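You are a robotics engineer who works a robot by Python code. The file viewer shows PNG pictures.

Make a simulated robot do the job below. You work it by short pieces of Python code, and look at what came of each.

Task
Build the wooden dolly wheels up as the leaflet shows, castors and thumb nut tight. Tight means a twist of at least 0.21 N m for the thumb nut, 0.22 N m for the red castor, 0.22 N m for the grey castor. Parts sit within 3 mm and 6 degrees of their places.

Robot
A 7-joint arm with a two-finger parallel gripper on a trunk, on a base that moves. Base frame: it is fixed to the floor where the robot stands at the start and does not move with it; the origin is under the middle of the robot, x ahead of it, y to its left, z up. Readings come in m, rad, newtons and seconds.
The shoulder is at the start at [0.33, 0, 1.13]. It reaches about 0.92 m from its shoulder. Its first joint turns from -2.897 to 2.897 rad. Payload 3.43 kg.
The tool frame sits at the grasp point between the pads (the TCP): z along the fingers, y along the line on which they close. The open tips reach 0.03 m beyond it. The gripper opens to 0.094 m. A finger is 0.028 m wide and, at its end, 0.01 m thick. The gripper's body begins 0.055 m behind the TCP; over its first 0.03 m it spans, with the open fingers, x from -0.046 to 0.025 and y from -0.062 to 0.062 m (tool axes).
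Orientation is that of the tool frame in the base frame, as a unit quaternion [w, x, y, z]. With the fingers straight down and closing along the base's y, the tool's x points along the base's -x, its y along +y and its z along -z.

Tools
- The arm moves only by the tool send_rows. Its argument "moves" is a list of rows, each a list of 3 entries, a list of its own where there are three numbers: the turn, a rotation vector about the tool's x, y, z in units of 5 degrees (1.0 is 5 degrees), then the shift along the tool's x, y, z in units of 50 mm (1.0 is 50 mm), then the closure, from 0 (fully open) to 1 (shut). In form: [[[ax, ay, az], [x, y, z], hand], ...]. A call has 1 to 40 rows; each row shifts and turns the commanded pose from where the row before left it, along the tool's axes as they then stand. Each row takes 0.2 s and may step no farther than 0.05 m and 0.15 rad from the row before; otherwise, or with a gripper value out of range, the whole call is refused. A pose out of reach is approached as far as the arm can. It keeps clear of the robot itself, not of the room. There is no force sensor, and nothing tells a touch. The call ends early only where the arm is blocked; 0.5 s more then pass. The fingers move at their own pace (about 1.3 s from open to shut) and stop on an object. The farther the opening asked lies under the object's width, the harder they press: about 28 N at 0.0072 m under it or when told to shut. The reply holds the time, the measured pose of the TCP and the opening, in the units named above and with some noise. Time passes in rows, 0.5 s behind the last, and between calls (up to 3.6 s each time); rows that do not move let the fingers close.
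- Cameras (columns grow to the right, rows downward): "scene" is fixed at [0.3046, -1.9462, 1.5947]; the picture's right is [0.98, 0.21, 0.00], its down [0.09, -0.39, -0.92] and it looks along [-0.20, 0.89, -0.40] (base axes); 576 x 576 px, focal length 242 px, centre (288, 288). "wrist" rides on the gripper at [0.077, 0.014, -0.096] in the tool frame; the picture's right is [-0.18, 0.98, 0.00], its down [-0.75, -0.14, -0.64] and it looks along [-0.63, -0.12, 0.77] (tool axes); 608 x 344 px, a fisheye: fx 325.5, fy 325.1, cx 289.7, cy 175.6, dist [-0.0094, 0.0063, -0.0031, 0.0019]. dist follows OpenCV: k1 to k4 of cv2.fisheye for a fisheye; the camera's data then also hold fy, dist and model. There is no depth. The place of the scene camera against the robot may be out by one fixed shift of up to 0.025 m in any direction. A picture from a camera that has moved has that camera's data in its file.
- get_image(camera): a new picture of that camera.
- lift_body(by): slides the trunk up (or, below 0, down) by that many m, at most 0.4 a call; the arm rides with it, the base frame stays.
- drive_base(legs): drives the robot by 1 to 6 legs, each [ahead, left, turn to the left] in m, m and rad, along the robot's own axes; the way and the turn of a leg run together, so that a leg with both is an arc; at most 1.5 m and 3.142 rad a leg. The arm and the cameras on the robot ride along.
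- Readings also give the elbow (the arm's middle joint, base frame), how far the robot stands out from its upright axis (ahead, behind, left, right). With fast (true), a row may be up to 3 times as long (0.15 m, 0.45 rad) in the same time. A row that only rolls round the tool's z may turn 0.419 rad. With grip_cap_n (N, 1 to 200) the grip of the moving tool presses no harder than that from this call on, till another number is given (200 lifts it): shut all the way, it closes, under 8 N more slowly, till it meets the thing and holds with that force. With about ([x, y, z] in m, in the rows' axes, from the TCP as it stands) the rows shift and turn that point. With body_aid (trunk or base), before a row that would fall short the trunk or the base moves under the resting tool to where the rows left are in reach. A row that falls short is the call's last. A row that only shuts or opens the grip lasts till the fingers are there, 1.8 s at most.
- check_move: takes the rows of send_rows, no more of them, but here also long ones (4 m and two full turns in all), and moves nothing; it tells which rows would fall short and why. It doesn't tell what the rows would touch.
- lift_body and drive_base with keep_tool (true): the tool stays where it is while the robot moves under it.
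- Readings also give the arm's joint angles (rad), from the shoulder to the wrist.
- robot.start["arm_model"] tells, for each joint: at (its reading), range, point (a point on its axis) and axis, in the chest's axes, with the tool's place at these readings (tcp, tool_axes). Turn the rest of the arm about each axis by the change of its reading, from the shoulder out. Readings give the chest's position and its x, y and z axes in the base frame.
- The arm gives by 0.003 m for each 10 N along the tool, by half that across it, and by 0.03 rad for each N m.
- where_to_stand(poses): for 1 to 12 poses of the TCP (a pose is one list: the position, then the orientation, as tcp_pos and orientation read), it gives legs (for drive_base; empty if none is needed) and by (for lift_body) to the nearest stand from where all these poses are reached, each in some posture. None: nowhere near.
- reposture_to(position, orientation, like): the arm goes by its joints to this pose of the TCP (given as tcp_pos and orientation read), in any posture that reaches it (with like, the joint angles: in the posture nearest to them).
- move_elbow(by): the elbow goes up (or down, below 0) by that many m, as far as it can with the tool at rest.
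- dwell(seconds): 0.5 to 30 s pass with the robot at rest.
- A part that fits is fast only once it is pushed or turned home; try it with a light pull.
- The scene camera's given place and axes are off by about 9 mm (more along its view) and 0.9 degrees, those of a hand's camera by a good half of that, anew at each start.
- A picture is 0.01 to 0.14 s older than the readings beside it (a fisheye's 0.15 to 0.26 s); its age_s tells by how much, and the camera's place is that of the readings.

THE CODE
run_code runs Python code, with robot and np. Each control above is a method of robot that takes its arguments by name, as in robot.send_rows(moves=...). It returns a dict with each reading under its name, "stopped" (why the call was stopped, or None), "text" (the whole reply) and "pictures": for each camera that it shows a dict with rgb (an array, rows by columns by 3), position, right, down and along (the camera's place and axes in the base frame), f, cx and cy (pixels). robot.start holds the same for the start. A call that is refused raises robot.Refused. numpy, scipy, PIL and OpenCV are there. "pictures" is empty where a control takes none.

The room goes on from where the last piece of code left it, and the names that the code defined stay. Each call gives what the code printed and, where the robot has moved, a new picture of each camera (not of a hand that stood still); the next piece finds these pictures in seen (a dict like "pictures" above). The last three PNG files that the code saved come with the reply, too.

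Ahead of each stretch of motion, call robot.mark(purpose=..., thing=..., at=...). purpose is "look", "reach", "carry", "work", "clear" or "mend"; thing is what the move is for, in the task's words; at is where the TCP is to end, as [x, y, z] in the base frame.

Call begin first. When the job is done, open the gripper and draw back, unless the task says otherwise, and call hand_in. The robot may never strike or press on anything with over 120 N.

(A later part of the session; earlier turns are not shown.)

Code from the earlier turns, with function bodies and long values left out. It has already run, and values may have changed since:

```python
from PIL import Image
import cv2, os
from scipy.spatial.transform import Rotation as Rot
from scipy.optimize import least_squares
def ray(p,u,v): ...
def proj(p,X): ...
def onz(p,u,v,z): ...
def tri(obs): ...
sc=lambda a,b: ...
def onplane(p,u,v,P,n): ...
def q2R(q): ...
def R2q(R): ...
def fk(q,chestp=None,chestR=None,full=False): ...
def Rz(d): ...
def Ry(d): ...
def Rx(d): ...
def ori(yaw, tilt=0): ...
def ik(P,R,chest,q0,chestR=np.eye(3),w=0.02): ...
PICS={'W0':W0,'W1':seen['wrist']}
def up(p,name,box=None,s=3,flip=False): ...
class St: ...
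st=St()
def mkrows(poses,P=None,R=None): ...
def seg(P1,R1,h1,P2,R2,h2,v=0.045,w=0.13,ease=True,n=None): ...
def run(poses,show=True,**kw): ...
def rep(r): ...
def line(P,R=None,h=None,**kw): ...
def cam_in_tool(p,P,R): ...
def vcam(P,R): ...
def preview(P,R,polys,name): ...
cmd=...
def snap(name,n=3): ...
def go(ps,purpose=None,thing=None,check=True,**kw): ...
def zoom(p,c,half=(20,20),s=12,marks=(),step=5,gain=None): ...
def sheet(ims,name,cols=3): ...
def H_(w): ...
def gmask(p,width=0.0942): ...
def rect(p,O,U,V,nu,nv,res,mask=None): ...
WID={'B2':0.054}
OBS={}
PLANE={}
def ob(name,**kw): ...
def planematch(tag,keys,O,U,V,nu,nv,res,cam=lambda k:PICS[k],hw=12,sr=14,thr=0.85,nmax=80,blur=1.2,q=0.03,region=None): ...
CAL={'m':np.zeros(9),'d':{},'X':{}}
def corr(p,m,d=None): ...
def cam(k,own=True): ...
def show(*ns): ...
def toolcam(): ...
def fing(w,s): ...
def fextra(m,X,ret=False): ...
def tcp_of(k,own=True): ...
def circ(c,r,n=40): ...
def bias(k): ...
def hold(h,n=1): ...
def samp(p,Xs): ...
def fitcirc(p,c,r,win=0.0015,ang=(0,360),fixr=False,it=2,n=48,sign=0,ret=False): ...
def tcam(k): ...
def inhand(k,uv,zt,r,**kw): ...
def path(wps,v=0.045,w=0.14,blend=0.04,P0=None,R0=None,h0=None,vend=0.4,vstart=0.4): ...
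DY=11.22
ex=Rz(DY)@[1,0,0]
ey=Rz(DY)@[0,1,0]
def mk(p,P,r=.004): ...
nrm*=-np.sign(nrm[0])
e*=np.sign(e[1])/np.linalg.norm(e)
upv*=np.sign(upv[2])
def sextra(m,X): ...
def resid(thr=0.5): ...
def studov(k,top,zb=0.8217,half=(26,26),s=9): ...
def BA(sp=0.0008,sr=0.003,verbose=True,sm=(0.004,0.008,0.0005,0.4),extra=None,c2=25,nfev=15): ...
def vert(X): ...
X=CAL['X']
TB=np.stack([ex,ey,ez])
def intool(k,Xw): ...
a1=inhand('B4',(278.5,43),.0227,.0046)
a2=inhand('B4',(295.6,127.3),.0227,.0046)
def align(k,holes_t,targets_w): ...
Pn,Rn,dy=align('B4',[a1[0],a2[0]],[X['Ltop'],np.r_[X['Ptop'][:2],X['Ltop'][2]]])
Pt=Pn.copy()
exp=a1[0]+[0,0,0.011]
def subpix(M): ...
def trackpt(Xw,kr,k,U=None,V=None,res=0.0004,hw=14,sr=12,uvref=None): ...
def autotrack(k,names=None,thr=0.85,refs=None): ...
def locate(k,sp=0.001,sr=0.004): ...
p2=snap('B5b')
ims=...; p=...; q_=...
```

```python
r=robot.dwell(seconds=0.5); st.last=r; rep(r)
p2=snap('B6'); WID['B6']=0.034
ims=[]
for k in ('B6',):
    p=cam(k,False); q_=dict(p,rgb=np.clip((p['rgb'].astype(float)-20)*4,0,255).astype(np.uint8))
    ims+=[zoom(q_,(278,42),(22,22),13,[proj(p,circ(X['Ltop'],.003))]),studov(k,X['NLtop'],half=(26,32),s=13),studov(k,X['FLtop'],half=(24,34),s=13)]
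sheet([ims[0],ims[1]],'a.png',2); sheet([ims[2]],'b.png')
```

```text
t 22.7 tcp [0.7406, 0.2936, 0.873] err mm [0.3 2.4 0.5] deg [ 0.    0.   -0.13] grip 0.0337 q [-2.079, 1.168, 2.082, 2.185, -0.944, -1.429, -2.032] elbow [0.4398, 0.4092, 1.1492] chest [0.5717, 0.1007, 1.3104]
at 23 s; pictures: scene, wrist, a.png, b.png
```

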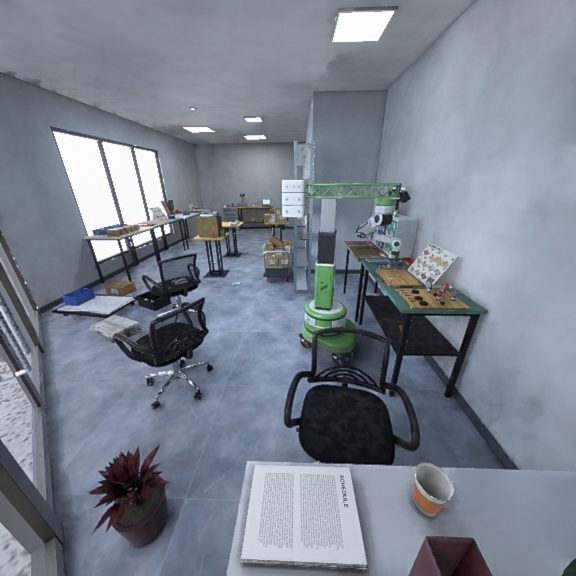

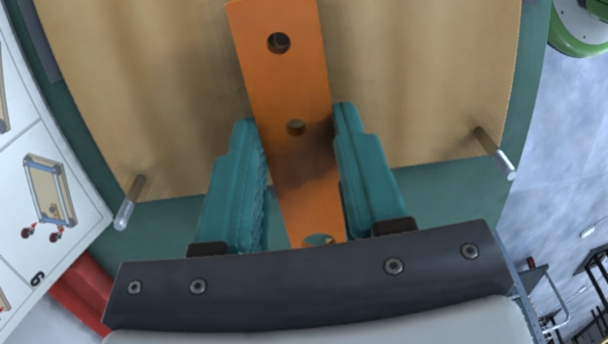

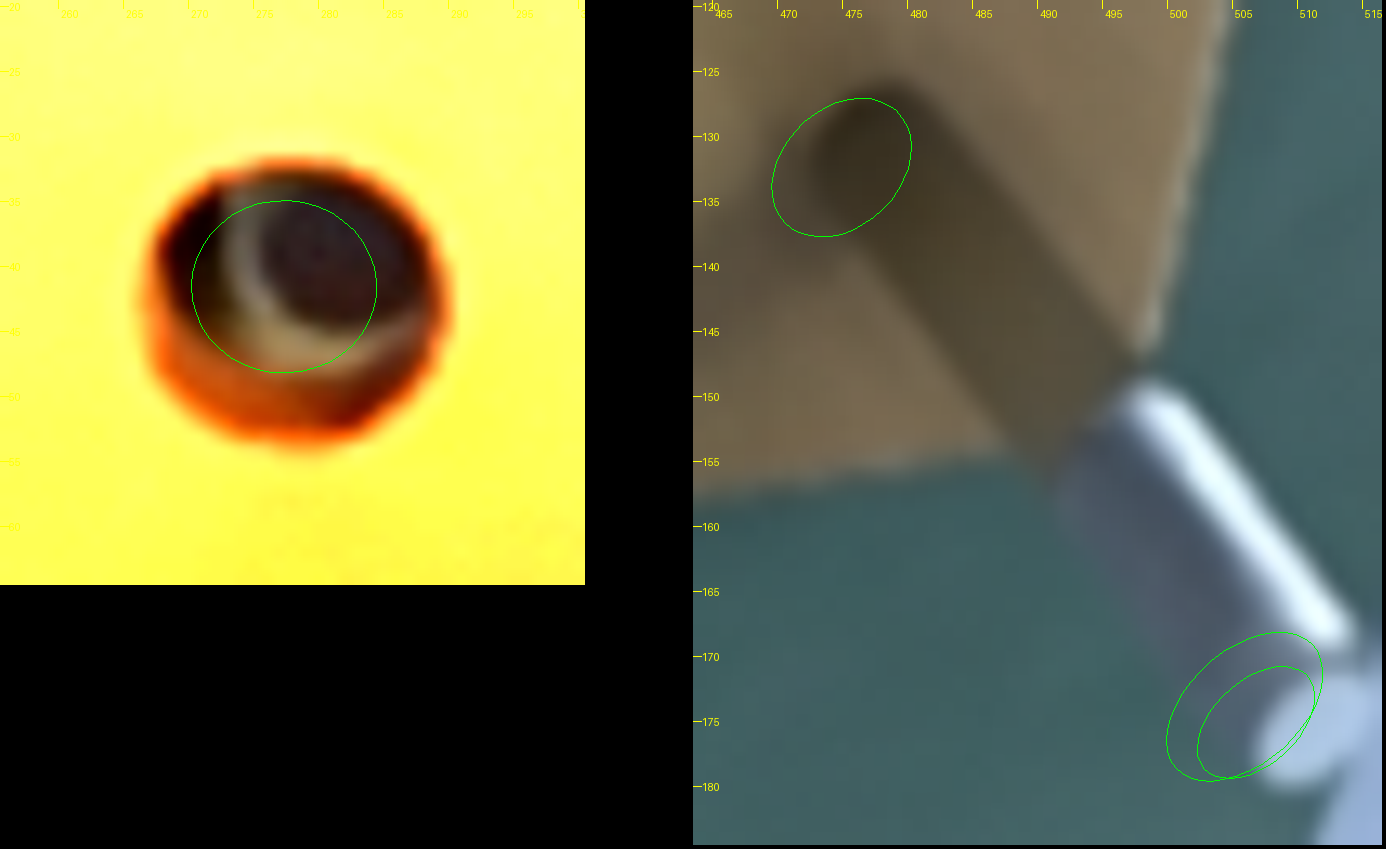

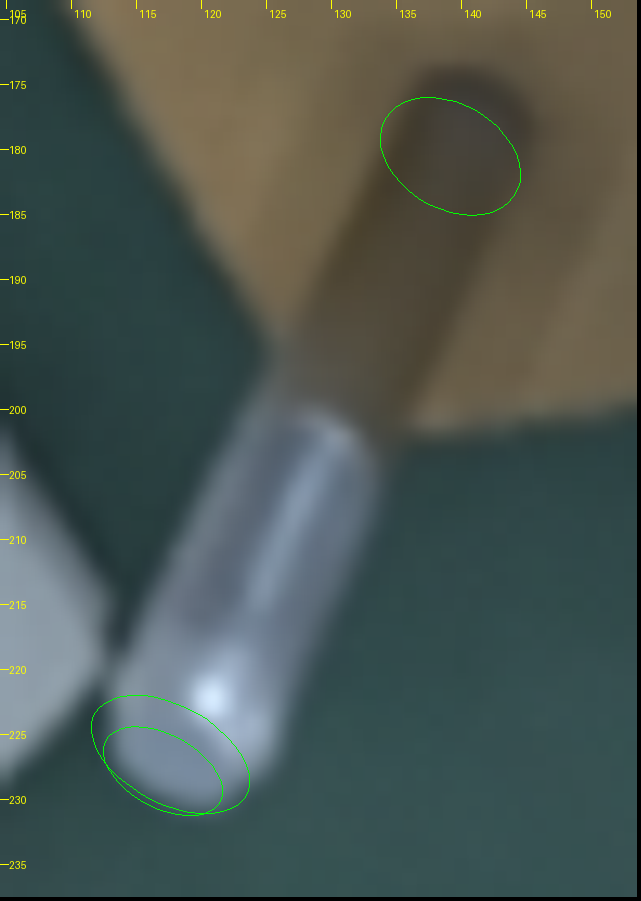

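```python
print({k:p['age_s'] for k,p in PICS.items()})
def laststep(ps):
    (P1,R1,_),(P2,R2,_)=ps[-2],ps[-1]; return np.r_[P2-P1,Rot.from_matrix(R2@R1.T).as_rotvec()]
cm={k:PICS[k]['cmd'] for k in PICS if 'cmd' in PICS[k]}; cm['W1']=cmd['W1']
LAG={b:laststep(seg(*cm[a],0,*cm[b],0)) for a,b in [('W1','W2'),('W2','L1'),('L1','L2'),('L2','B1'),('B1','B2')]}
LAG['B4']=laststep(path([(cm['B3'][0]+[0,0,.055],None,None),(*cm['B4'],None)],P0=cm['B3'][0],R0=cm['B3'][1]))
LAG['B5']=laststep(seg(*cm['B4'],0,*cm['B5'],0,v=0.015)); LAG['W1']=np.array([0.0024,0.001,0,0,0,0])
for k,v in LAG.items(): print(k,v)
for n in OBS: OBS[n].pop('B5',None)
CAL['d'].pop('B5',None)
ob('Ltop',B6=(282.2,38.6)); ob('NLbase',B6=(477.6,131.2)); ob('NLtop',B6=(511.3,175.5)); ob('FLbase',B6=(140.3,178.2)); ob('FLtop',B6=(117.6,227.2))
locate('B6'); print(autotrack('B6',['leaf']))
def prior(k,sp,sr):
    s=3 if k=='W0' else 1; C=np.diag(np.r_[[sp*s]*3,[sr*s]*3]**2); mu=np.zeros(6)
    if k in LAG: C=C+np.outer(LAG[k],LAG[k])*0.2**2; mu=-0.15*LAG[k]
    return mu,np.linalg.inv(np.linalg.cholesky(C))
def BA(sp=0.0007,sr=0.002,verbose=True,sm=(0.004,0.008,0.0005,0.4),extra=None,c2=25,nfev=15):
    names=[n for n in OBS if len(OBS[n])>1]; keys=sorted({k for n in names for k in OBS[n]})
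    X0=np.array([CAL['X'][n] if n in CAL['X'] else tri([(cam(k),*uv) for k,uv in OBS[n].items()])[0] for n in names])
    idx={k:[i for i,n in enumerate(names) if k in OBS[n]] for k in keys}
    uv={k:np.array([OBS[names[i]][k] for i in idx[k]]) for k in keys}
    grp={}; pr={k:prior(k,sp,sr) for k in keys}
    for i,n in enumerate(names):
        if n in PLANE: grp.setdefault(PLANE[n].rstrip('_'),[]).append(i)
    nk=len(keys); o=9+6*nk
    x0=np.r_[CAL['m'],np.concatenate([CAL['d'].get(k,np.zeros(6)) for k in keys]),X0.ravel()]
    smv=np.r_[[sm[0]]*3,[sm[1]]*3,sm[2],sm[3],sm[3]]
    cache={}
    def f(x,parts=False):
        X=x[o:].reshape(-1,3); out=[]
        for j,k in enumerate(keys):
            key=(k,x[:9].tobytes(),x[9+6*j:15+6*j].tobytes())
            if key not in cache: cache[key]=corr(PICS[k],x[:9],x[9+6*j:15+6*j])
            rr=((proj(cache[key],X[idx[k]])-uv[k])/0.35)
            if parts: out.append(rr*0.35); continue
            nn=np.linalg.norm(rr,axis=1,keepdims=True)+1e-9; out.append((rr*np.sqrt(c2*np.log1p(nn**2/c2))/nn).ravel())
        if parts: return out
        out.append(x[:9]/smv)
        for j,k in enumerate(keys): out.append(pr[k][1]@(x[9+6*j:15+6*j]-pr[k][0]))
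        for g,ii in grp.items():
            Y=X[ii]-X[ii].mean(0)
            if g.startswith('leaf'):
                c=np.linalg.lstsq(np.c_[Y@e,Y@upv],Y@nrm,rcond=None)[0]; out.append((Y@nrm-np.c_[Y@e,Y@upv]@c)/0.0003)
            else: out.append(Y[:,2]/0.0004)
        key=('f',x[:9].tobytes())
        if key not in cache: cache[key]=fextra(x[:9],None)
        out.append(cache[key])
        if extra: out.append(extra(dict(zip(names,X))))
        return np.concatenate(out)
    s=least_squares(f,x0,x_scale=np.r_[smv,[0.001]*(len(x0)-9)],max_nfev=nfev,method='trf',ftol=1e-4)
    x=s.x; CAL['m']=x[:9]; CAL['d'].update({k:x[9+6*j:15+6*j] for j,k in enumerate(keys)}); CAL['X']=dict(zip(names,x[o:].reshape(-1,3)))
    cov=np.linalg.inv(s.jac.T@s.jac); sd=np.sqrt(np.diag(cov)); CAL['sd']=dict(zip(names,sd[o:].reshape(-1,3)))
    if verbose:
        print('mount mm',(x[:3]*1e3).round(2),'+-',(sd[:3]*1e3).round(2),'deg',np.degrees(x[3:6]).round(3),'+-',np.degrees(sd[3:6]).round(3),x[6:9],'cost',round(s.cost,1))
        for k,rr in zip(keys,f(x,True)): print(k,len(rr),'med',np.median(np.linalg.norm(rr,axis=1)).round(2),'max',np.abs(rr).max().round(2),(CAL['d'][k][:3]*1e3).round(2),np.degrees(CAL['d'][k][3:]).round(2))
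BA(extra=vert); resid(); X=CAL['X']
def showT(*ns):
    for n in ns: print(n,X[n],(TB@(X[n]-X['NRtop'])*1e3).round(1),(CAL['sd'][n]*1e3).round(1))
showT('NRtop','FRtop','FLtop','NLtop','Ltop','Ptop','NRbase','h1','w2')
print(intool('B6',X['Ltop']),intool('B6',X['Ptop']),bias('B6'))
```

```text
{'W0': 0.233, 'W1': 0.212, 'W2': 0.208, 'L1': 0.24, 'L2': 0.212, 'B1': 0.241, 'B2': 0.23, 'B3': 0.237, 'B4': 0.215, 'B5': 0.219, 'B5b': 0.219, 'B6': 0.231}
W2 [ 0.0152  0.0106 -0.0028  0.0026 -0.0167  0.0252]
L1 [ 0.0048  0.0177 -0.0044  0.0041 -0.0119  0.0028]
L2 [ 0.0044  0.0069  0.0119  0.0157 -0.0431  0.    ]
B1 [-0.0157  0.0115 -0.0019 -0.0103  0.0328 -0.0039]
B2 [ 0.0119  0.0025 -0.0119 -0.      0.     -0.0072]
B4 [ 0.0009 -0.0055 -0.0007  0.      0.      0.0543]
B5 [-0.004  -0.0014 -0.001   0.      0.      0.0011]
W1 [0.0024 0.001  0.     0.     0.     0.    ]
B6 5 med 0.64 bad [('NLbase', np.float64(1.0))] d [ 1.78  1.51 -1.04] [ 0.24 -0.05  0.23] bias [1.7  1.87 0.94] [0.22 0.02 0.29]
['leaf1', 'leaf2', 'leaf4', 'leaf6']
mount mm [ 5.94 -3.6  -5.9 ] +- [0.48 0.24 0.79] deg [-0.439  0.235 -0.422] +- [0.075 0.117 0.084] [-0.0001  0.0255  0.2696] cost 48.7
B1 34 med 0.1 max 0.72 [ 2.35 -1.72  0.88] [ 0.11 -0.2   0.08]
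B2 32 med 0.09 max 0.62 [ 0.24  0.38 -0.46] [0.08 0.06 0.05]
B3 10 med 0.05 max 0.11 [-0.73 -0.94 -0.05] [-0.01  0.   -0.16]
B4 13 med 0.11 max 0.28 [-0.58  1.13  0.52] [-0.01  0.05 -0.82]
B6 9 med 0.24 max 0.49 [ 1.22  1.4  -0.45] [ 0.08 -0.08 -0.08]
L1 51 med 0.05 max 0.17 [-0.68 -1.48 -0.32] [-0.03  0.1  -0.01]
L2 14 med 0.03 max 0.06 [-0.73 -0.5  -0.76] [-0.07  0.22  0.03]
W0 3 med 0.23 max 0.23 [0.19 1.58 0.82] [0.08 0.02 0.03]
W1 34 med 0.07 max 0.27 [-0.02 -0.2  -0.05] [-0.05 -0.03  0.02]
W2 49 med 0.06 max 0.27 [-1.4  -1.66  0.43] [-0.05  0.03 -0.1 ]
Ptop B1 [-0.07  0.53]
FRtop B1 [-0.37  0.58]
FRbase B1 [ 0.72 -0.32]
FLtop B6 [ 0.33 -0.49]
NLtop B1 [-0.5   0.17]
NLtop B6 [-0.42 -0.32]
leaf31 B2 [-0.62 -0.03]
NRtop [ 0.6883 -0.015   0.8643] [0. 0. 0.] [0.7 0.6 0.9]
FRtop [0.9042 0.0274 0.8643] [220.   -0.5   0. ] [0.7 0.5 0.9]
FLtop [0.8431 0.3414 0.8649] [221.2 319.5   0.6] [0.5 0.5 0.9]
NLtop [0.6272 0.2993 0.8646] [  1.2 320.2   0.3] [0.5 0.5 0.9]
Ltop [0.7493 0.2468 0.8416] [110.7 244.9 -22.7] [0.4 0.4 0.9]
Ptop [0.7418 0.2858 0.8342] [111.  284.6 -30. ] [0.4 0.4 0.9]
NRbase [ 0.6883 -0.0149  0.8224] [  0.    0.  -41.9] [0.7 0.6 1. ]
h1 [0.6937 0.4484 0.8189] [ 95.4 453.5 -45.4] [0.8 0.5 2.3]
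w2 [ 0.9    -0.2392  0.8093] [ 164.  -261.1  -54.9] [1.6 0.8 2.2]
[0.0469 0.0015 0.0324] [0.0072 0.0011 0.0398] [0.0011 0.0018 0.0015]
at 23 s; pictures: none, as the robot has not moved
```

```python
def still(ps,n=1): return ps+[ps[-1]]*n
Pn,Rn,dy=align('B6',[a1[0],a2[0]],[X['Ltop'],np.r_[X['Ptop'][:2],X['Ltop'][2]]]); print(Pn,dy)
P1=np.r_[Pn[:2],st.P[2]]; Rn=Rz(dy*0.5)@st.R
ps=[(P1,Rn,1.0),(P1-[0,0,.001],Rn,1.0),(P1-[0,0,.004],Rn,1.0),(P1-[0,0,.008],Rn,1.0)]
r=go(still(ps),'carry','orange tow bar')
snap('B7'); WID['B7']=0.034; p=tcam('B7')
sheet([zoom(p,(278,42),(22,22),13,gain=.7),zoom(p,(295,125),(22,22),13,gain=.7)],'a.png')
```

```text
[0.7395 0.2922 0.8628] -0.8749373486097656
t 23.8 tcp [0.7386, 0.2946, 0.867] err mm [-0.9  2.4  2.5] deg [ 0.07  0.09 -0.18] grip 0.0337 q [-2.082, 1.162, 2.1, 2.168, -0.932, -1.412, -2.014] elbow [0.4395, 0.4072, 1.1443] chest [0.5717, 0.1007, 1.3104]
at 24 s; pictures: scene, wrist, a.png
```

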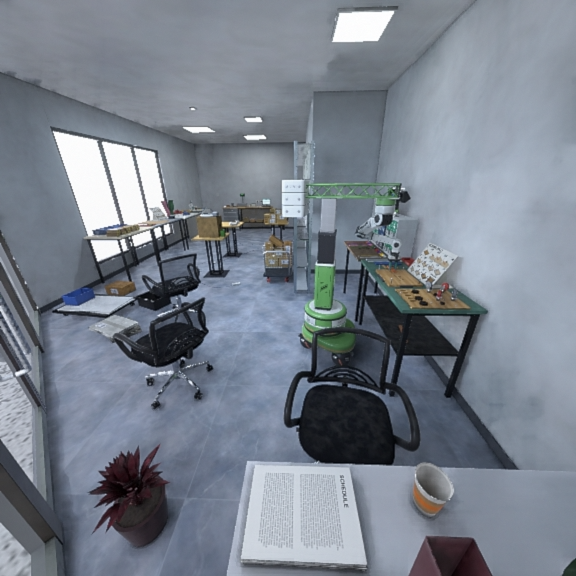

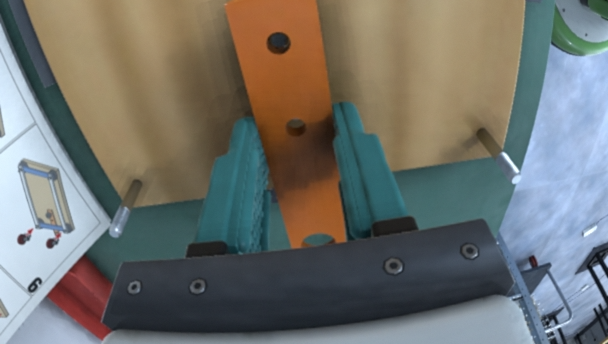

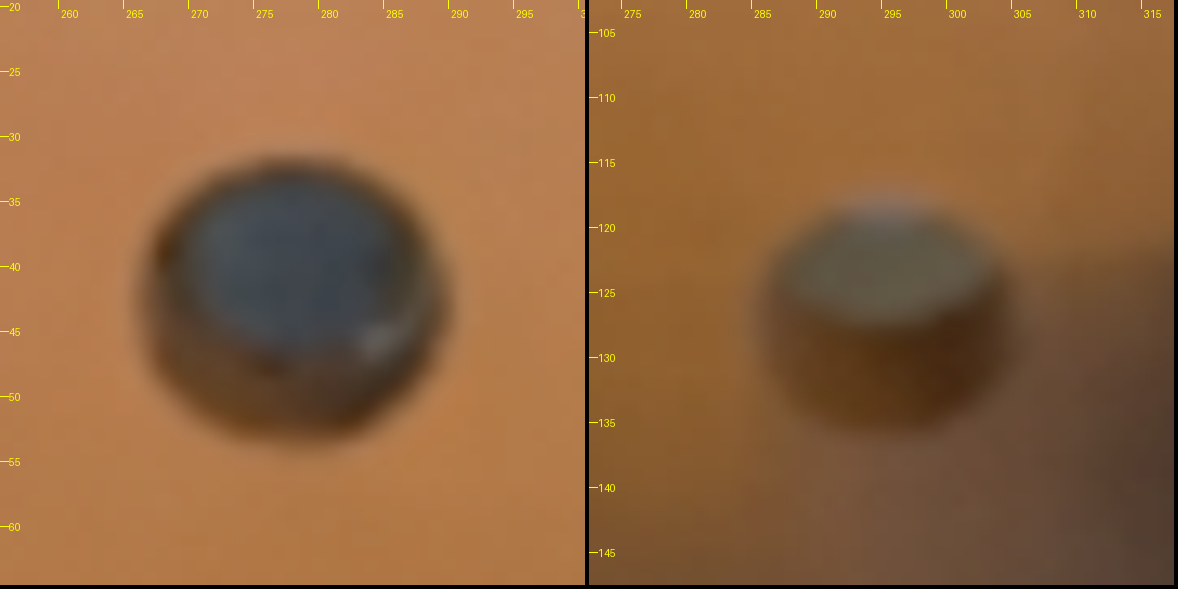

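```python
P1=st.P.copy()
ps=[(P1-[0,0,d],st.R,1.0) for d in (.004,.008,.0115,.0138)]
r=go(still(ps),'carry','orange tow bar')
snap('B8'); WID['B8']=0.034; p=tcam('B8')
sheet([zoom(p,(278,42),(22,22),13,gain=.7),zoom(p,(295,125),(22,22),13,gain=.7)],'a.png')
```

```text
t 24.9 tcp [0.7406, 0.2925, 0.8521] err mm [1.1 0.3 1.4] deg [ 0.16  0.02 -0.18] grip 0.0337 q [-2.08, 1.145, 2.121, 2.142, -0.908, -1.395, -2.007] elbow [0.4379, 0.4045, 1.1364] chest [0.5717, 0.1006, 1.3104]
at 25 s; pictures: scene, wrist, a.png
```

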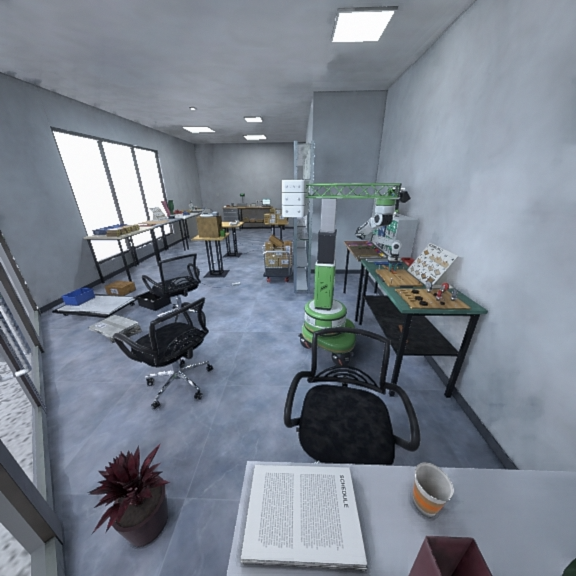

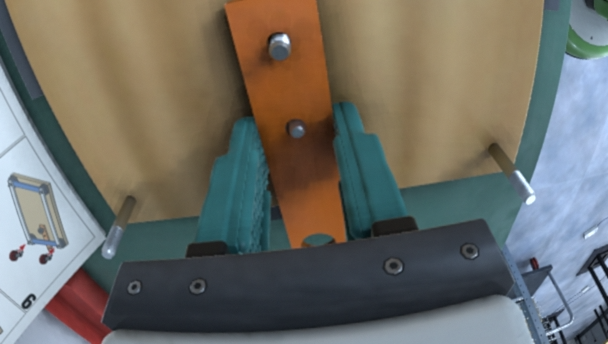

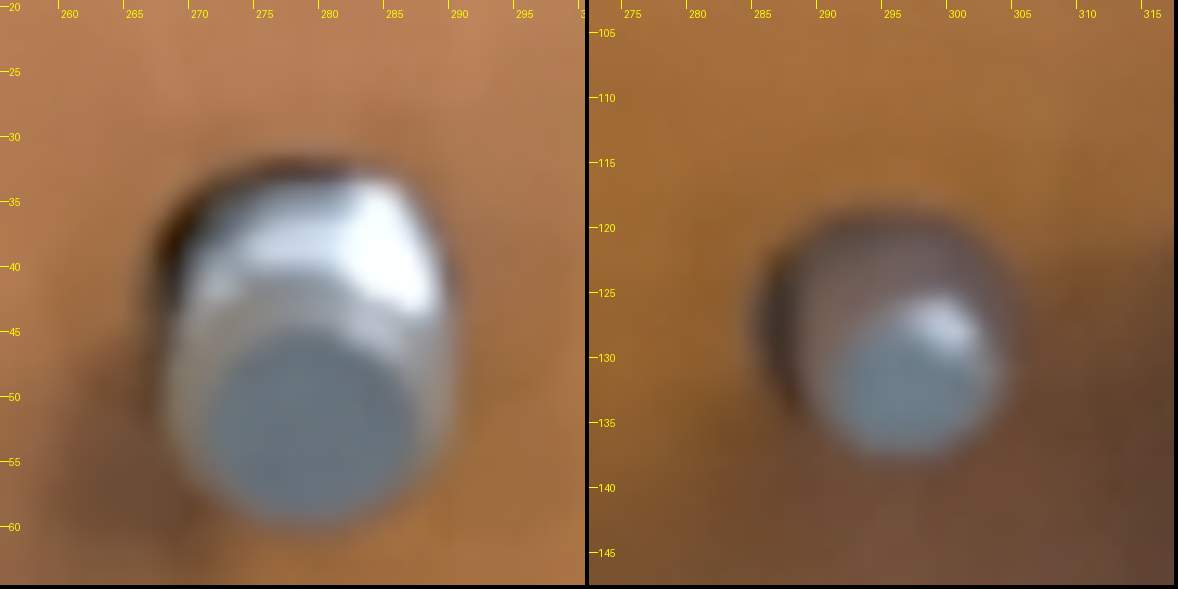

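```python
zw=0.8093
WS={}
for n,k,uv in [('w1','W1',(352.3,61)),('w2','W1',(298.5,178.9)),('w2','W2',(119.5,9.6)),('w3','W1',(263.8,187.2)),('w3','W2',(77.5,19)),('w4','W2',(146.4,97.5)),('w5','W2',(95.7,123))]:
    p=cam(k); c=onz(p,*uv,zw); o=fitcirc(p,c,.008,.002); i=fitcirc(p,o[0],.0042,.0018); WS[n]=o[0]; print(n,k,o[0],round(o[1]*2e3,1),round(i[1]*2e3,1))
def ortho(k,c,half=0.2,res=0.0005,z=None,hy=None):
    hy=hy or half; n=int(2*hy/res); m=int(2*half/res); O=np.array(c,float)+half*ex+hy*ey
    im,ok=rect(cam(k),O,-ey,-ex,n,m,res,gmask(PICS[k],WID.get(k,.0942))); return Image.fromarray(im*ok[...,None])
c=np.array([0.93,-0.2,zw])
sheet([ortho('W1',c,0.22,hy=.19),ortho('W2',c,0.22,hy=.19)],'a.png')
```

```text
w1 W1 [ 0.7395 -0.1512  0.8093] 15.4 9.0
w2 W1 [ 0.9002 -0.2396  0.8093] 17.0 5.9
w2 W2 [ 0.9001 -0.2394  0.8093] 16.0 8.4
w3 W1 [ 0.9056 -0.2899  0.8093] 17.5 7.0
w3 W2 [ 0.9063 -0.291   0.8093] 15.9 8.3
w4 W2 [ 1.0129 -0.224   0.8093] 16.2 8.2
w5 W2 [ 1.054  -0.3038  0.8093] 14.7 8.6
at 25 s; pictures: a.png
```

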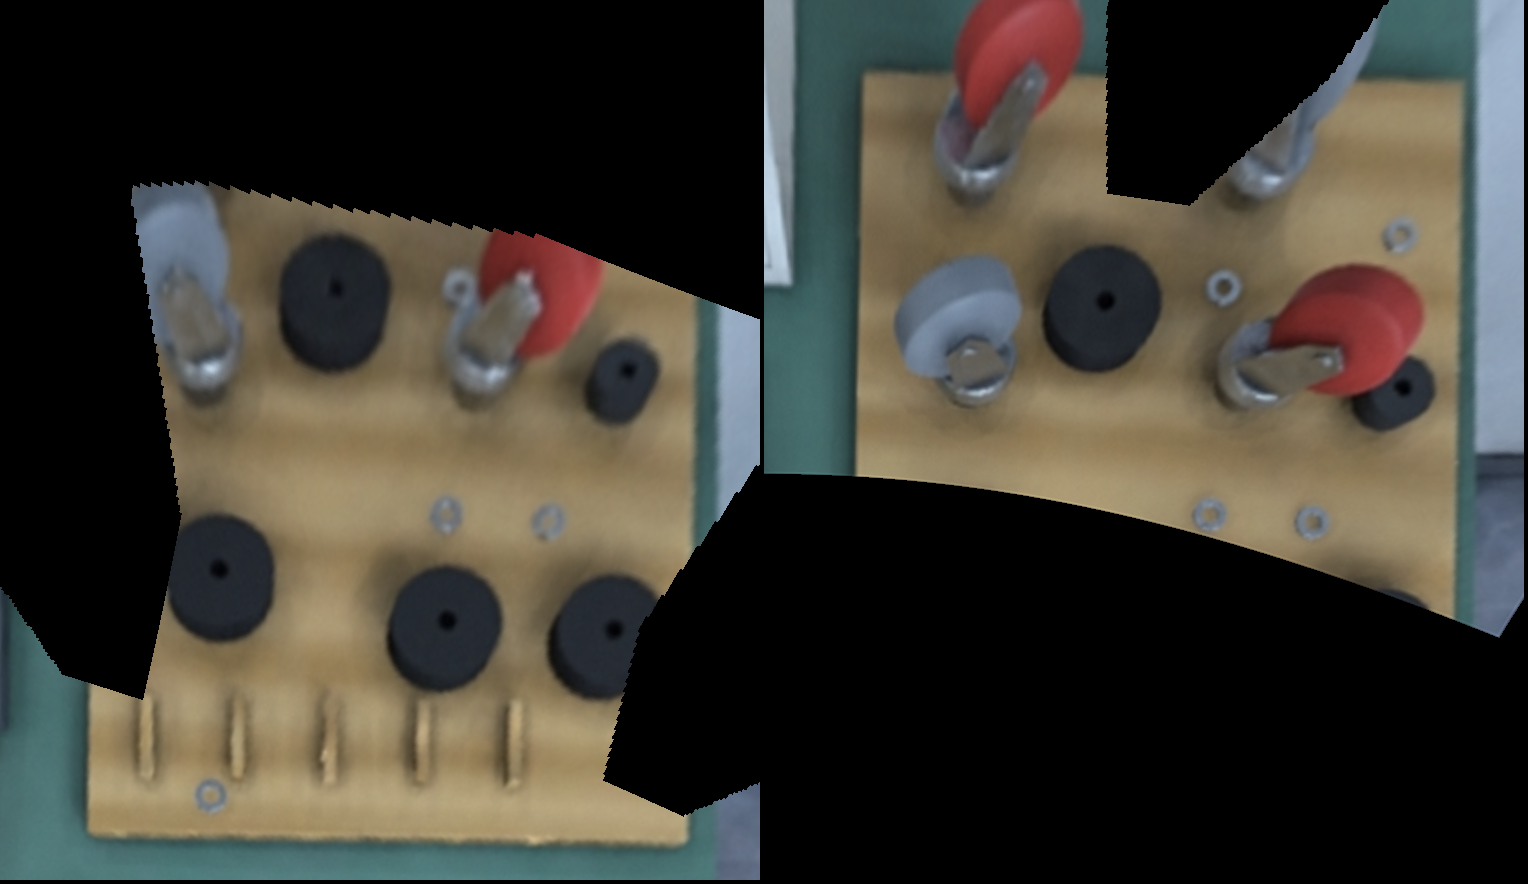

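```python
Rw=ori(DY-58); w1=WS['w1']; b0=np.array([0.001,0.001,0.0015])
pre=np.r_[w1[:2],zw+0.03+0.03]-b0
ho=H_(0.046)
rel=hold(ho)+[(st.P+[0,0,0.012],st.R,ho)]
ps=path([(st.P+[0.005,0,0.065],None,ho),([0.82,0.08,0.925],ori(30),H_(0.028)),(pre+[0.01,0.02,0.035],Rw,None),(pre,Rw,None)],P0=rel[-1][0],h0=ho,vstart=0.6)
print(len(ps),robot.check_move(moves=mkrows(rel+ps))['text'])
```

```text
22 every row is in reach
at 25 s; pictures: scene, wrist
```

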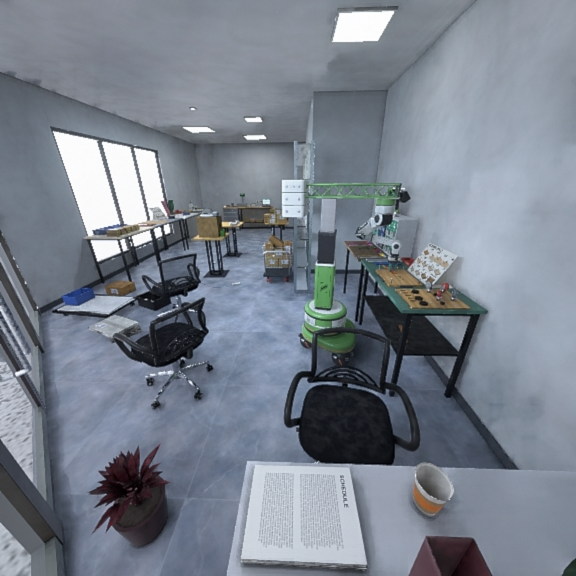

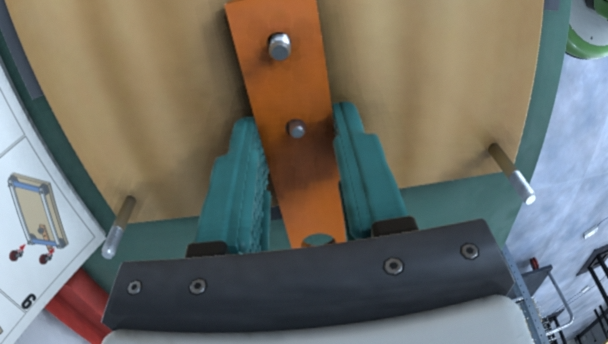

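```python
go(hold(ho),'clear','orange tow bar',check=False,show=False)
ps=path([(st.P+[0.003,0,0.075],None,ho),([0.82,0.08,0.925],ori(30),H_(0.028)),(pre+[0.01,0.02,0.035],Rw,None),(pre,Rw,None)])
r=go(still(ps),'reach','washer')
up(snap('C1'),'a.png',s=3); WID['C1']=r['grip_width']
```

```text
t 30.8 tcp [0.7379, -0.1524, 0.8675] err mm [-0.6 -0.2 -0.3] deg [ 0.21 -0.09 -0.25] grip 0.0278 q [-0.281, 0.984, 1.918, 2.058, -0.899, -1.583, -1.056] elbow [0.8708, 0.15, 1.0956] chest [0.5718, 0.1005, 1.3105]
at 31 s; pictures: scene, wrist, a.png
```

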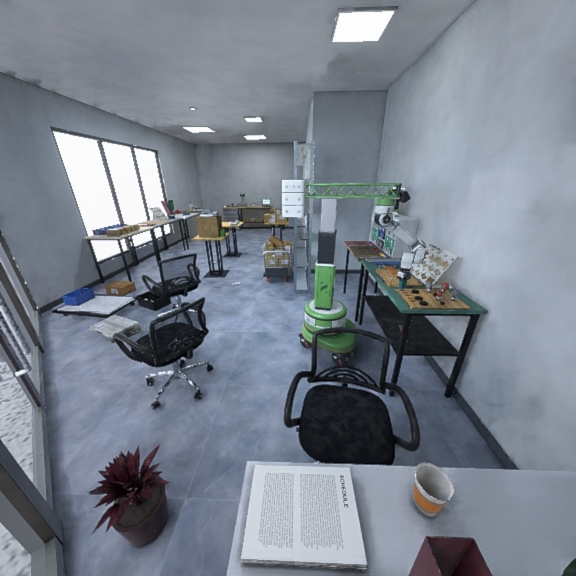

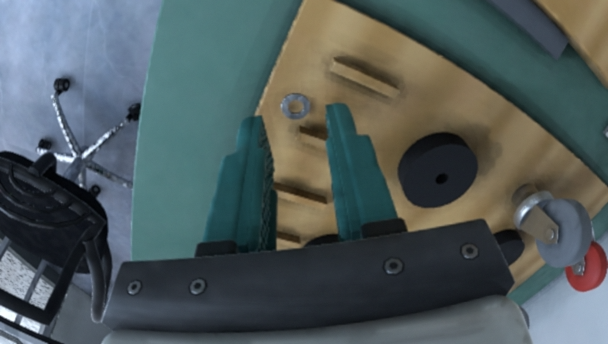

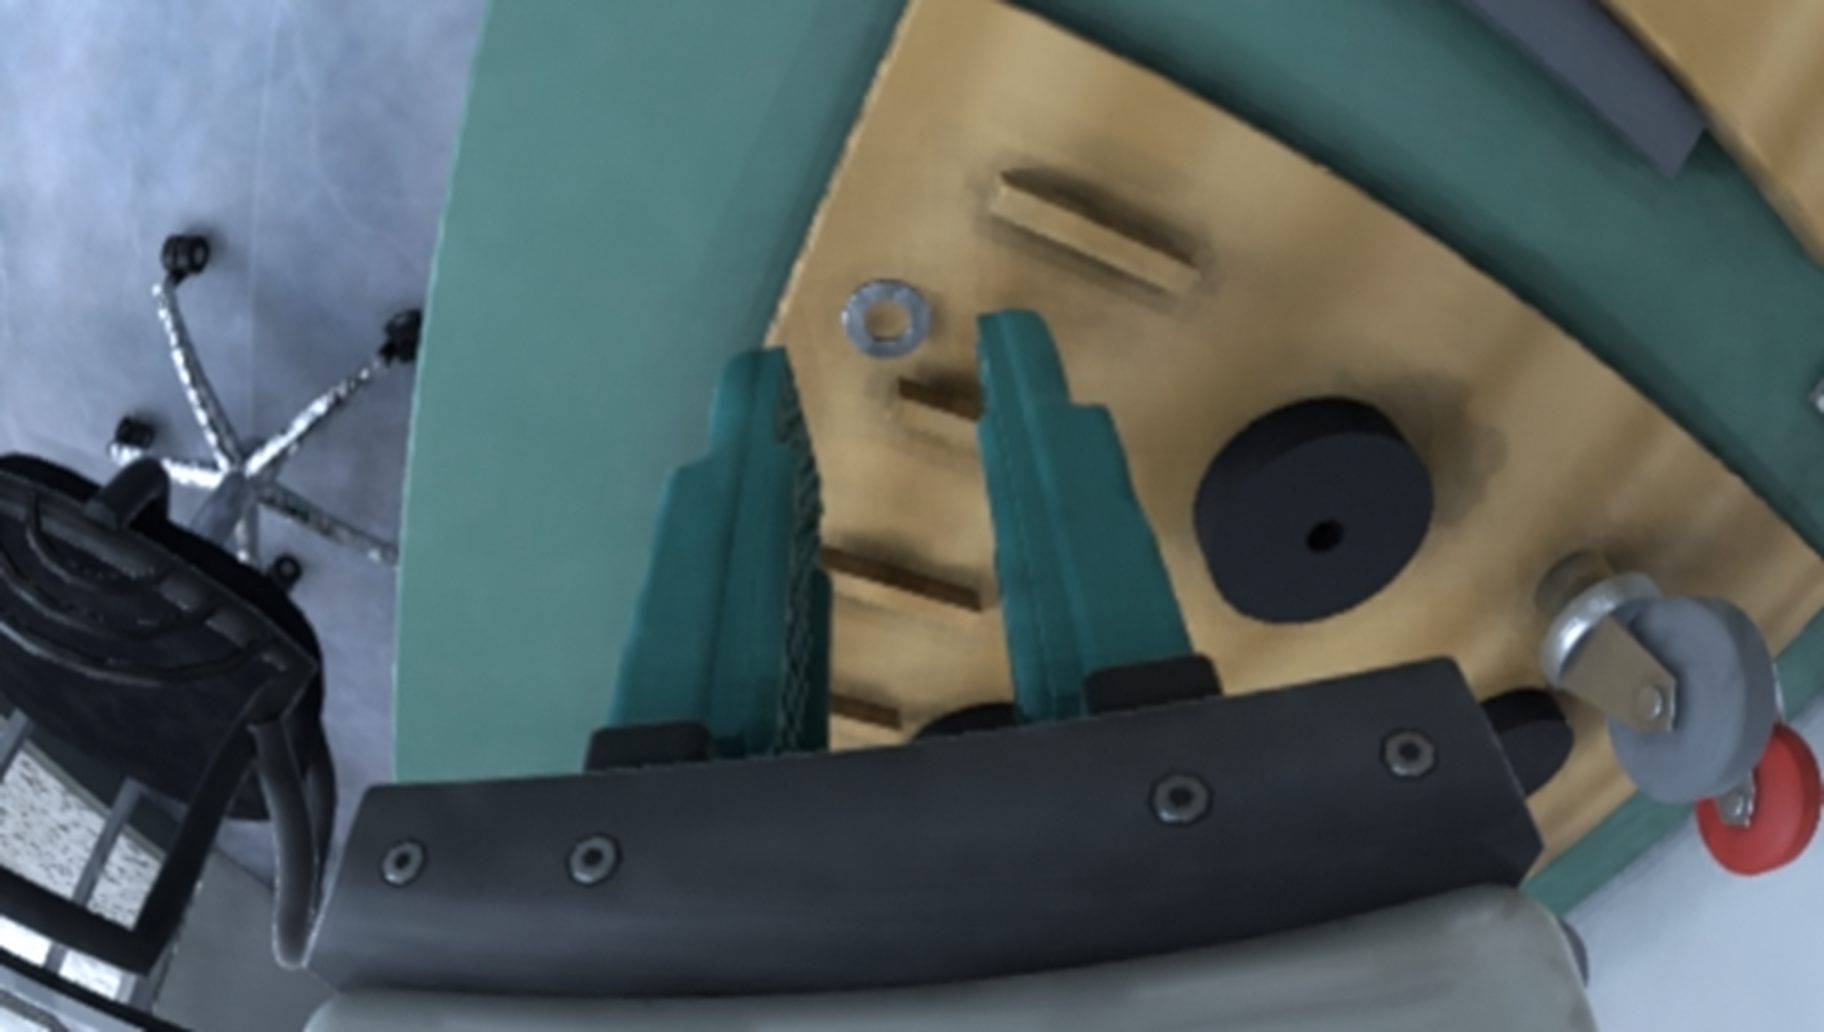

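```python
def obc(n,k,uv,z,r,**kw):
    p=cam(k); o=fitcirc(p,onz(p,*uv,z),r,**kw); OBS.setdefault(n,{})[k]=proj(p,o[0])[0]; print(n,k,o[0],round(o[1]*2e3,2),round(o[2],2),OBS[n][k]); return o
obc('w1','C1',(295,106),zw,.008); obc('w1','W1',(352.3,61),zw,.008); PLANE['w1']='wash'
obc('d1','C1',(441,178),.822,.0046,win=.002); obc('d1','W1',(372,139.5),.822,.0046,win=.002); PLANE['d1']='disc'; PLANE['d4']='disc'
BA(extra=vert,verbose=False); X=CAL['X']; showT('w1','w2','d1','d4','nut'); print(CAL['m'],CAL['d']['C1'],bias('C1'))
p=cam('C1'); o=fitcirc(p,X['w1'],.008); i=fitcirc(p,X['w1'],.0042); print(o,i,intool('C1',X['w1']))
def foot(P,R,w,z,th=0.010):
    return [np.array([np.r_[(P+R@[x,s*y,0])[:2],z] for x,y in [(.014,w/2),(.014,w/2+th),(-.014,w/2+th),(-.014,w/2),(.014,w/2)]]) for s in(1,-1)]
Pg=X['w1']+st.R@[0.003,0,0]
sheet([zoom(p,(300,110),(50,45),10,[proj(p,f) for f in foot(Pg,st.R,.028,X['w1'][2]-.0016)]+[proj(p,circ(o[0],o[1])),proj(p,circ(i[0],i[1]))])],'a.png')
```

```text
w1 C1 [ 0.7394 -0.1534  0.8093] 16.63 0.13 [295.1699 105.8704]
w1 W1 [ 0.7395 -0.1512  0.8093] 15.38 0.15 [352.0945  60.5293]
d1 C1 [ 0.843  -0.1377  0.822 ] 8.77 0.08 [441.4211 178.3838]
d1 W1 [ 0.8423 -0.1361  0.822 ] 8.58 0.15 [371.9803 139.3055]
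w1 [ 0.7388 -0.1518  0.8115] [  22.8 -143.9  -52.8] [0.6 0.5 1.5]
w2 [ 0.8985 -0.2391  0.8114] [ 162.6 -260.6  -52.8] [1.2 0.7 1.5]
d1 [ 0.8414 -0.1366  0.8234] [ 126.5 -149.   -40.8] [1.2 0.5 1.6]
d4 [ 0.9841 -0.1653  0.8234] [ 260.9 -204.8  -40.9] [1.5 0.6 1.6]
nut [ 0.9668 -0.3084  0.8292] [ 216.1 -341.9  -35. ] [1.9 1.2 2. ]
[ 0.0061 -0.0035 -0.006  -0.0073  0.0038 -0.0071 -0.0001  0.0482  0.2938] [ 0.0001  0.0005 -0.0002  0.0002  0.0001  0.0001] [ 0.0013 -0.0005  0.0011]
(array([ 0.7387, -0.1519,  0.8115]), np.float64(0.008196729676881115), 0.11837225800810464) (array([ 0.7391, -0.1522,  0.8115]), np.float64(0.004424802358041533), 0.12561924414030284) [ 0.0014 -0.0002  0.0574]
at 31 s; pictures: a.png
```

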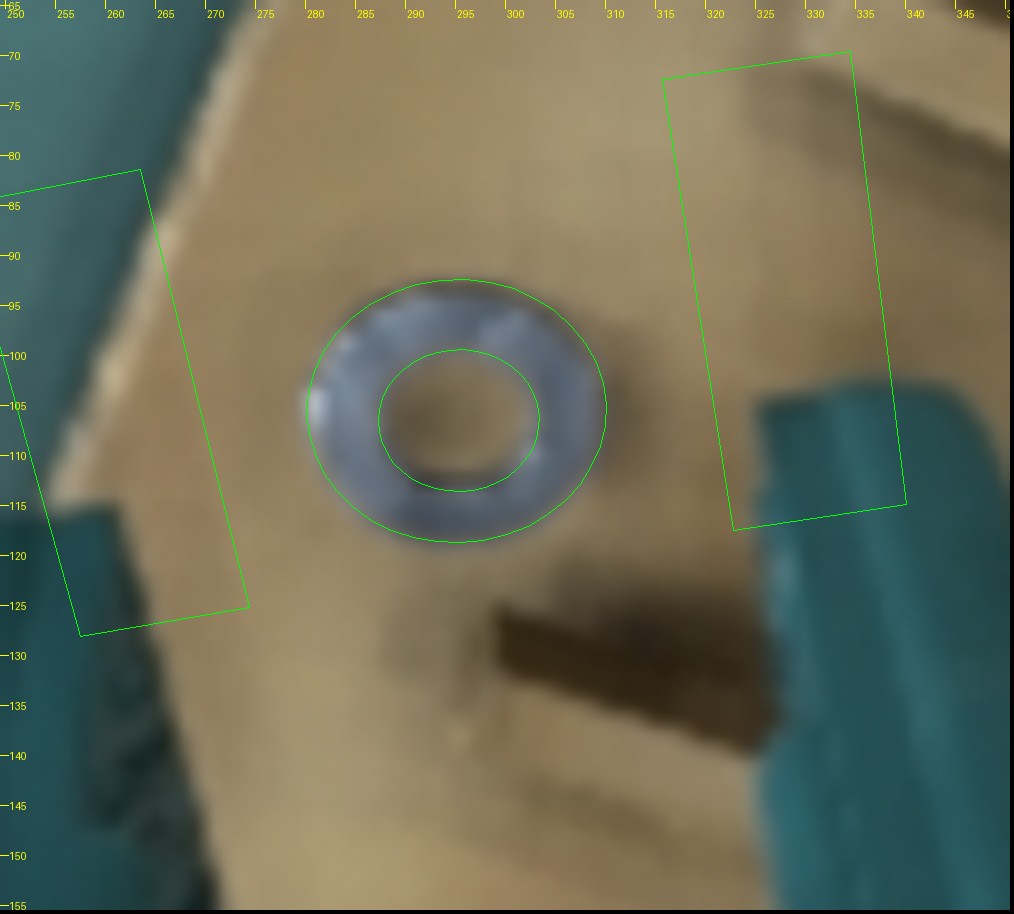

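```python
Pg=X['w1']+st.R@[0.001,0,0]; Pg[2]=0.8382; Pg=Pg-bias('C1')
h=H_(0.024)
ps=[(st.P+(Pg-st.P)*np.array([a,a,b]),st.R,h) for a,b in ((.6,.3),(1,.68),(1,.9),(1,1))]
r=go(still(ps),'reach','washer')
snap('C2'); WID['C2']=0.024
p=tcam('C2'); o=inhand('C2',(297,137),0.028,.008,win=.003); print(o)
sheet([zoom(p,(297,135),(45,40),10,[proj(p,circ(o[0],o[1]))])],'a.png')
```

```text
t 31.9 tcp [0.7362, -0.1493, 0.8393] err mm [-0.6  1.3  2.2] deg [0.05 0.11 0.11] grip 0.0238 q [-0.293, 0.962, 1.977, 2.004, -0.855, -1.518, -1.044] elbow [0.8661, 0.1526, 1.0897] chest [0.5714, 0.1014, 1.3102]
(array([-0.0005,  0.0001,  0.028 ]), np.float64(0.007962277268177163), 0.055284809190420975)
at 32 s; pictures: scene, wrist, a.png
```

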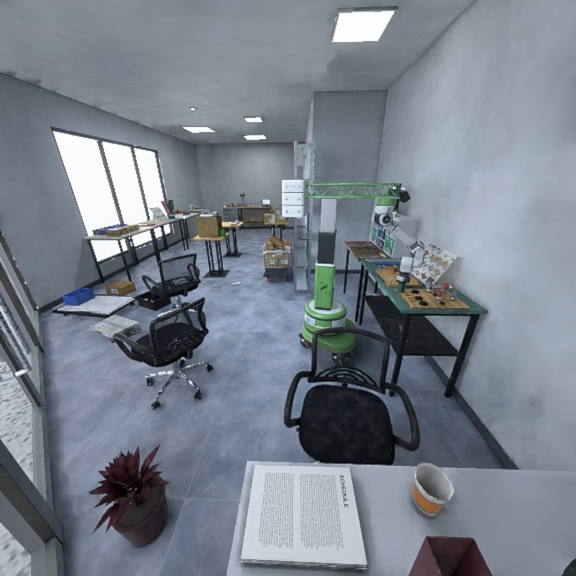

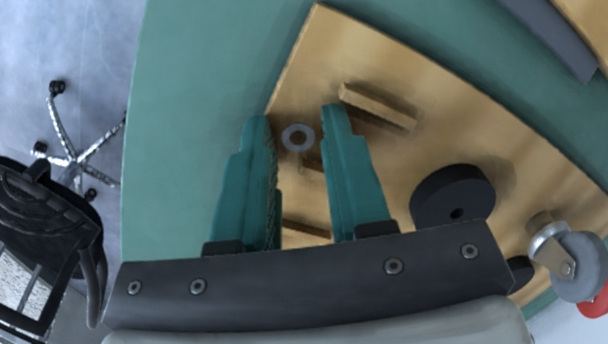

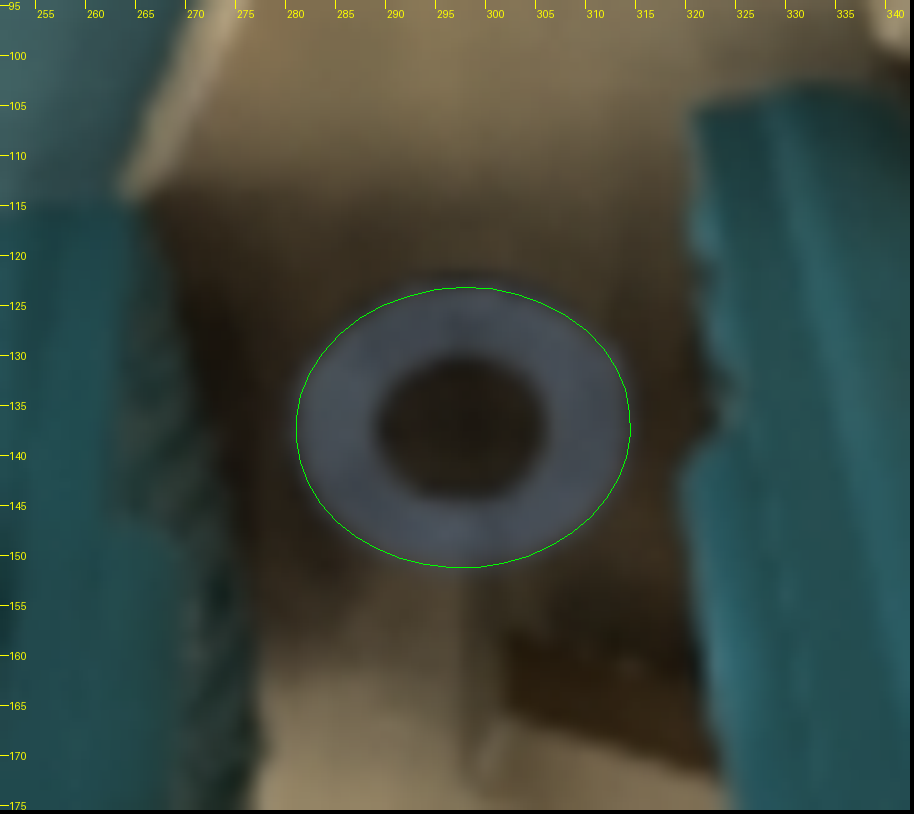

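```python
r=go(hold(1.0),'reach','washer',check=False,grip_cap_n=20)
snap('C3'); WID['C3']=0.016
p=tcam('C3'); o=inhand('C3',(297,137),0.028,.0042,win=.002); print(o)
sheet([zoom(p,(297,135),(45,40),10,[proj(p,circ(o[0],o[1]))])],'a.png')
```

```text
t 33.3 tcp [0.7365, -0.1493, 0.8393] err mm [-0.3  1.3  2.2] deg [-0.11  0.05  0.11] grip 0.0148 q [-0.295, 0.963, 1.977, 2.004, -0.855, -1.517, -1.042] elbow [0.8634, 0.1534, 1.0837] chest [0.5714, 0.1014, 1.3101]
(array([-0.0006, -0.    ,  0.028 ]), np.float64(0.005669606913507424), 0.6267469360468185)
at 33 s; pictures: scene, wrist, a.png
```

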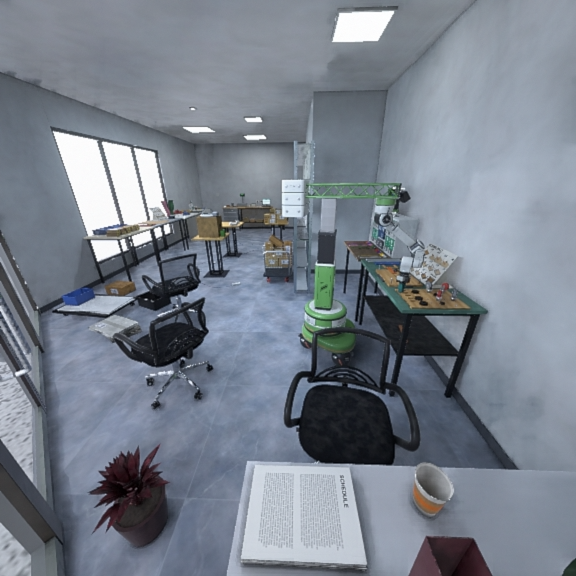

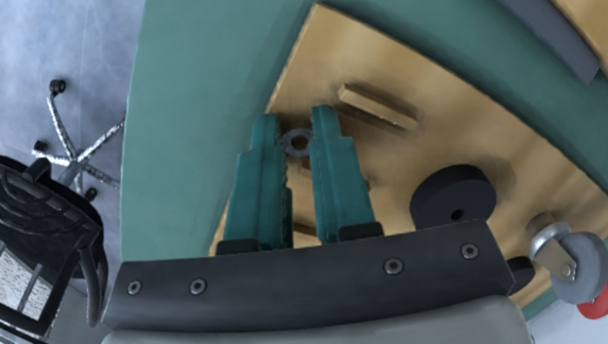

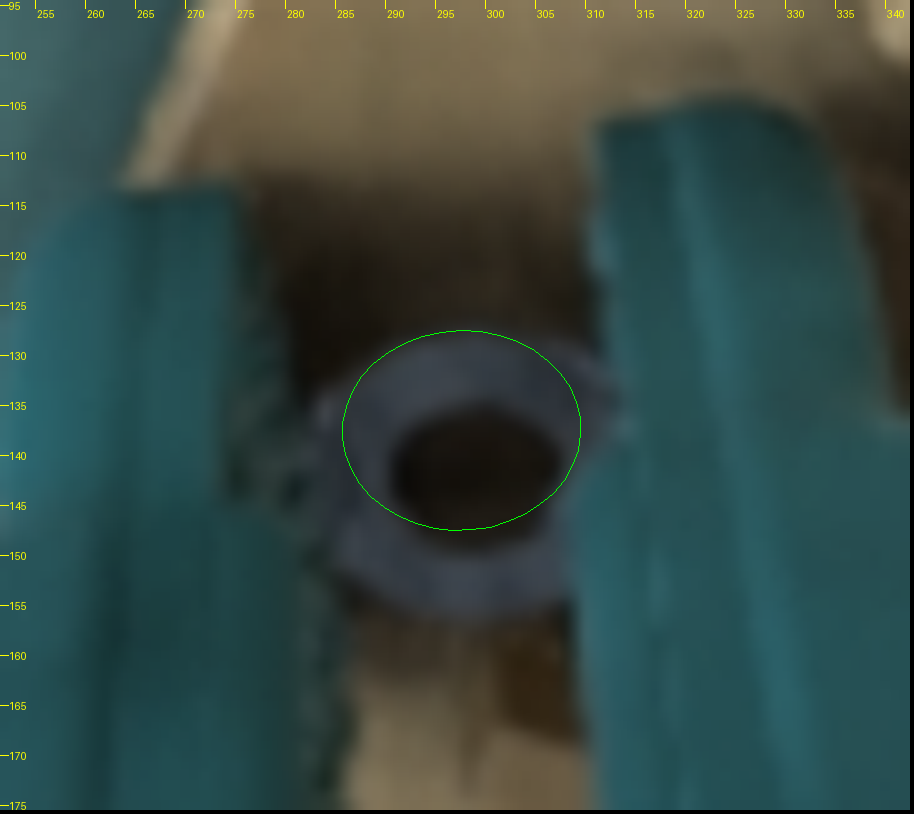

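```python
R1=ori(DY); T=X['Ltop']+[0,0,0.03+0.02]-R1@[-0.003,0,0]
ps=path([(st.P+[0.003,0.005,0.085],None,None),([0.81,0.08,0.925],ori(-15),None),(T+[0.005,-0.02,0.02],R1,None),(T-b0,R1,None)])
r=go(still(ps),'carry','washer')
up(snap('C4'),'a.png',s=3); WID['C4']=r['grip_width']
```

```text
t 37.0 tcp [0.7451, 0.2455, 0.891] err mm [-0.1  0.5  0.9] deg [ 0.33  0.15 -0.08] grip 0.0148 q [-1.702, 1.459, 2.253, 2.286, -0.997, -1.162, -0.944] elbow [0.5519, 0.4663, 1.2472] chest [0.5718, 0.0998, 1.3114]
at 37 s; pictures: scene, wrist, a.png
```

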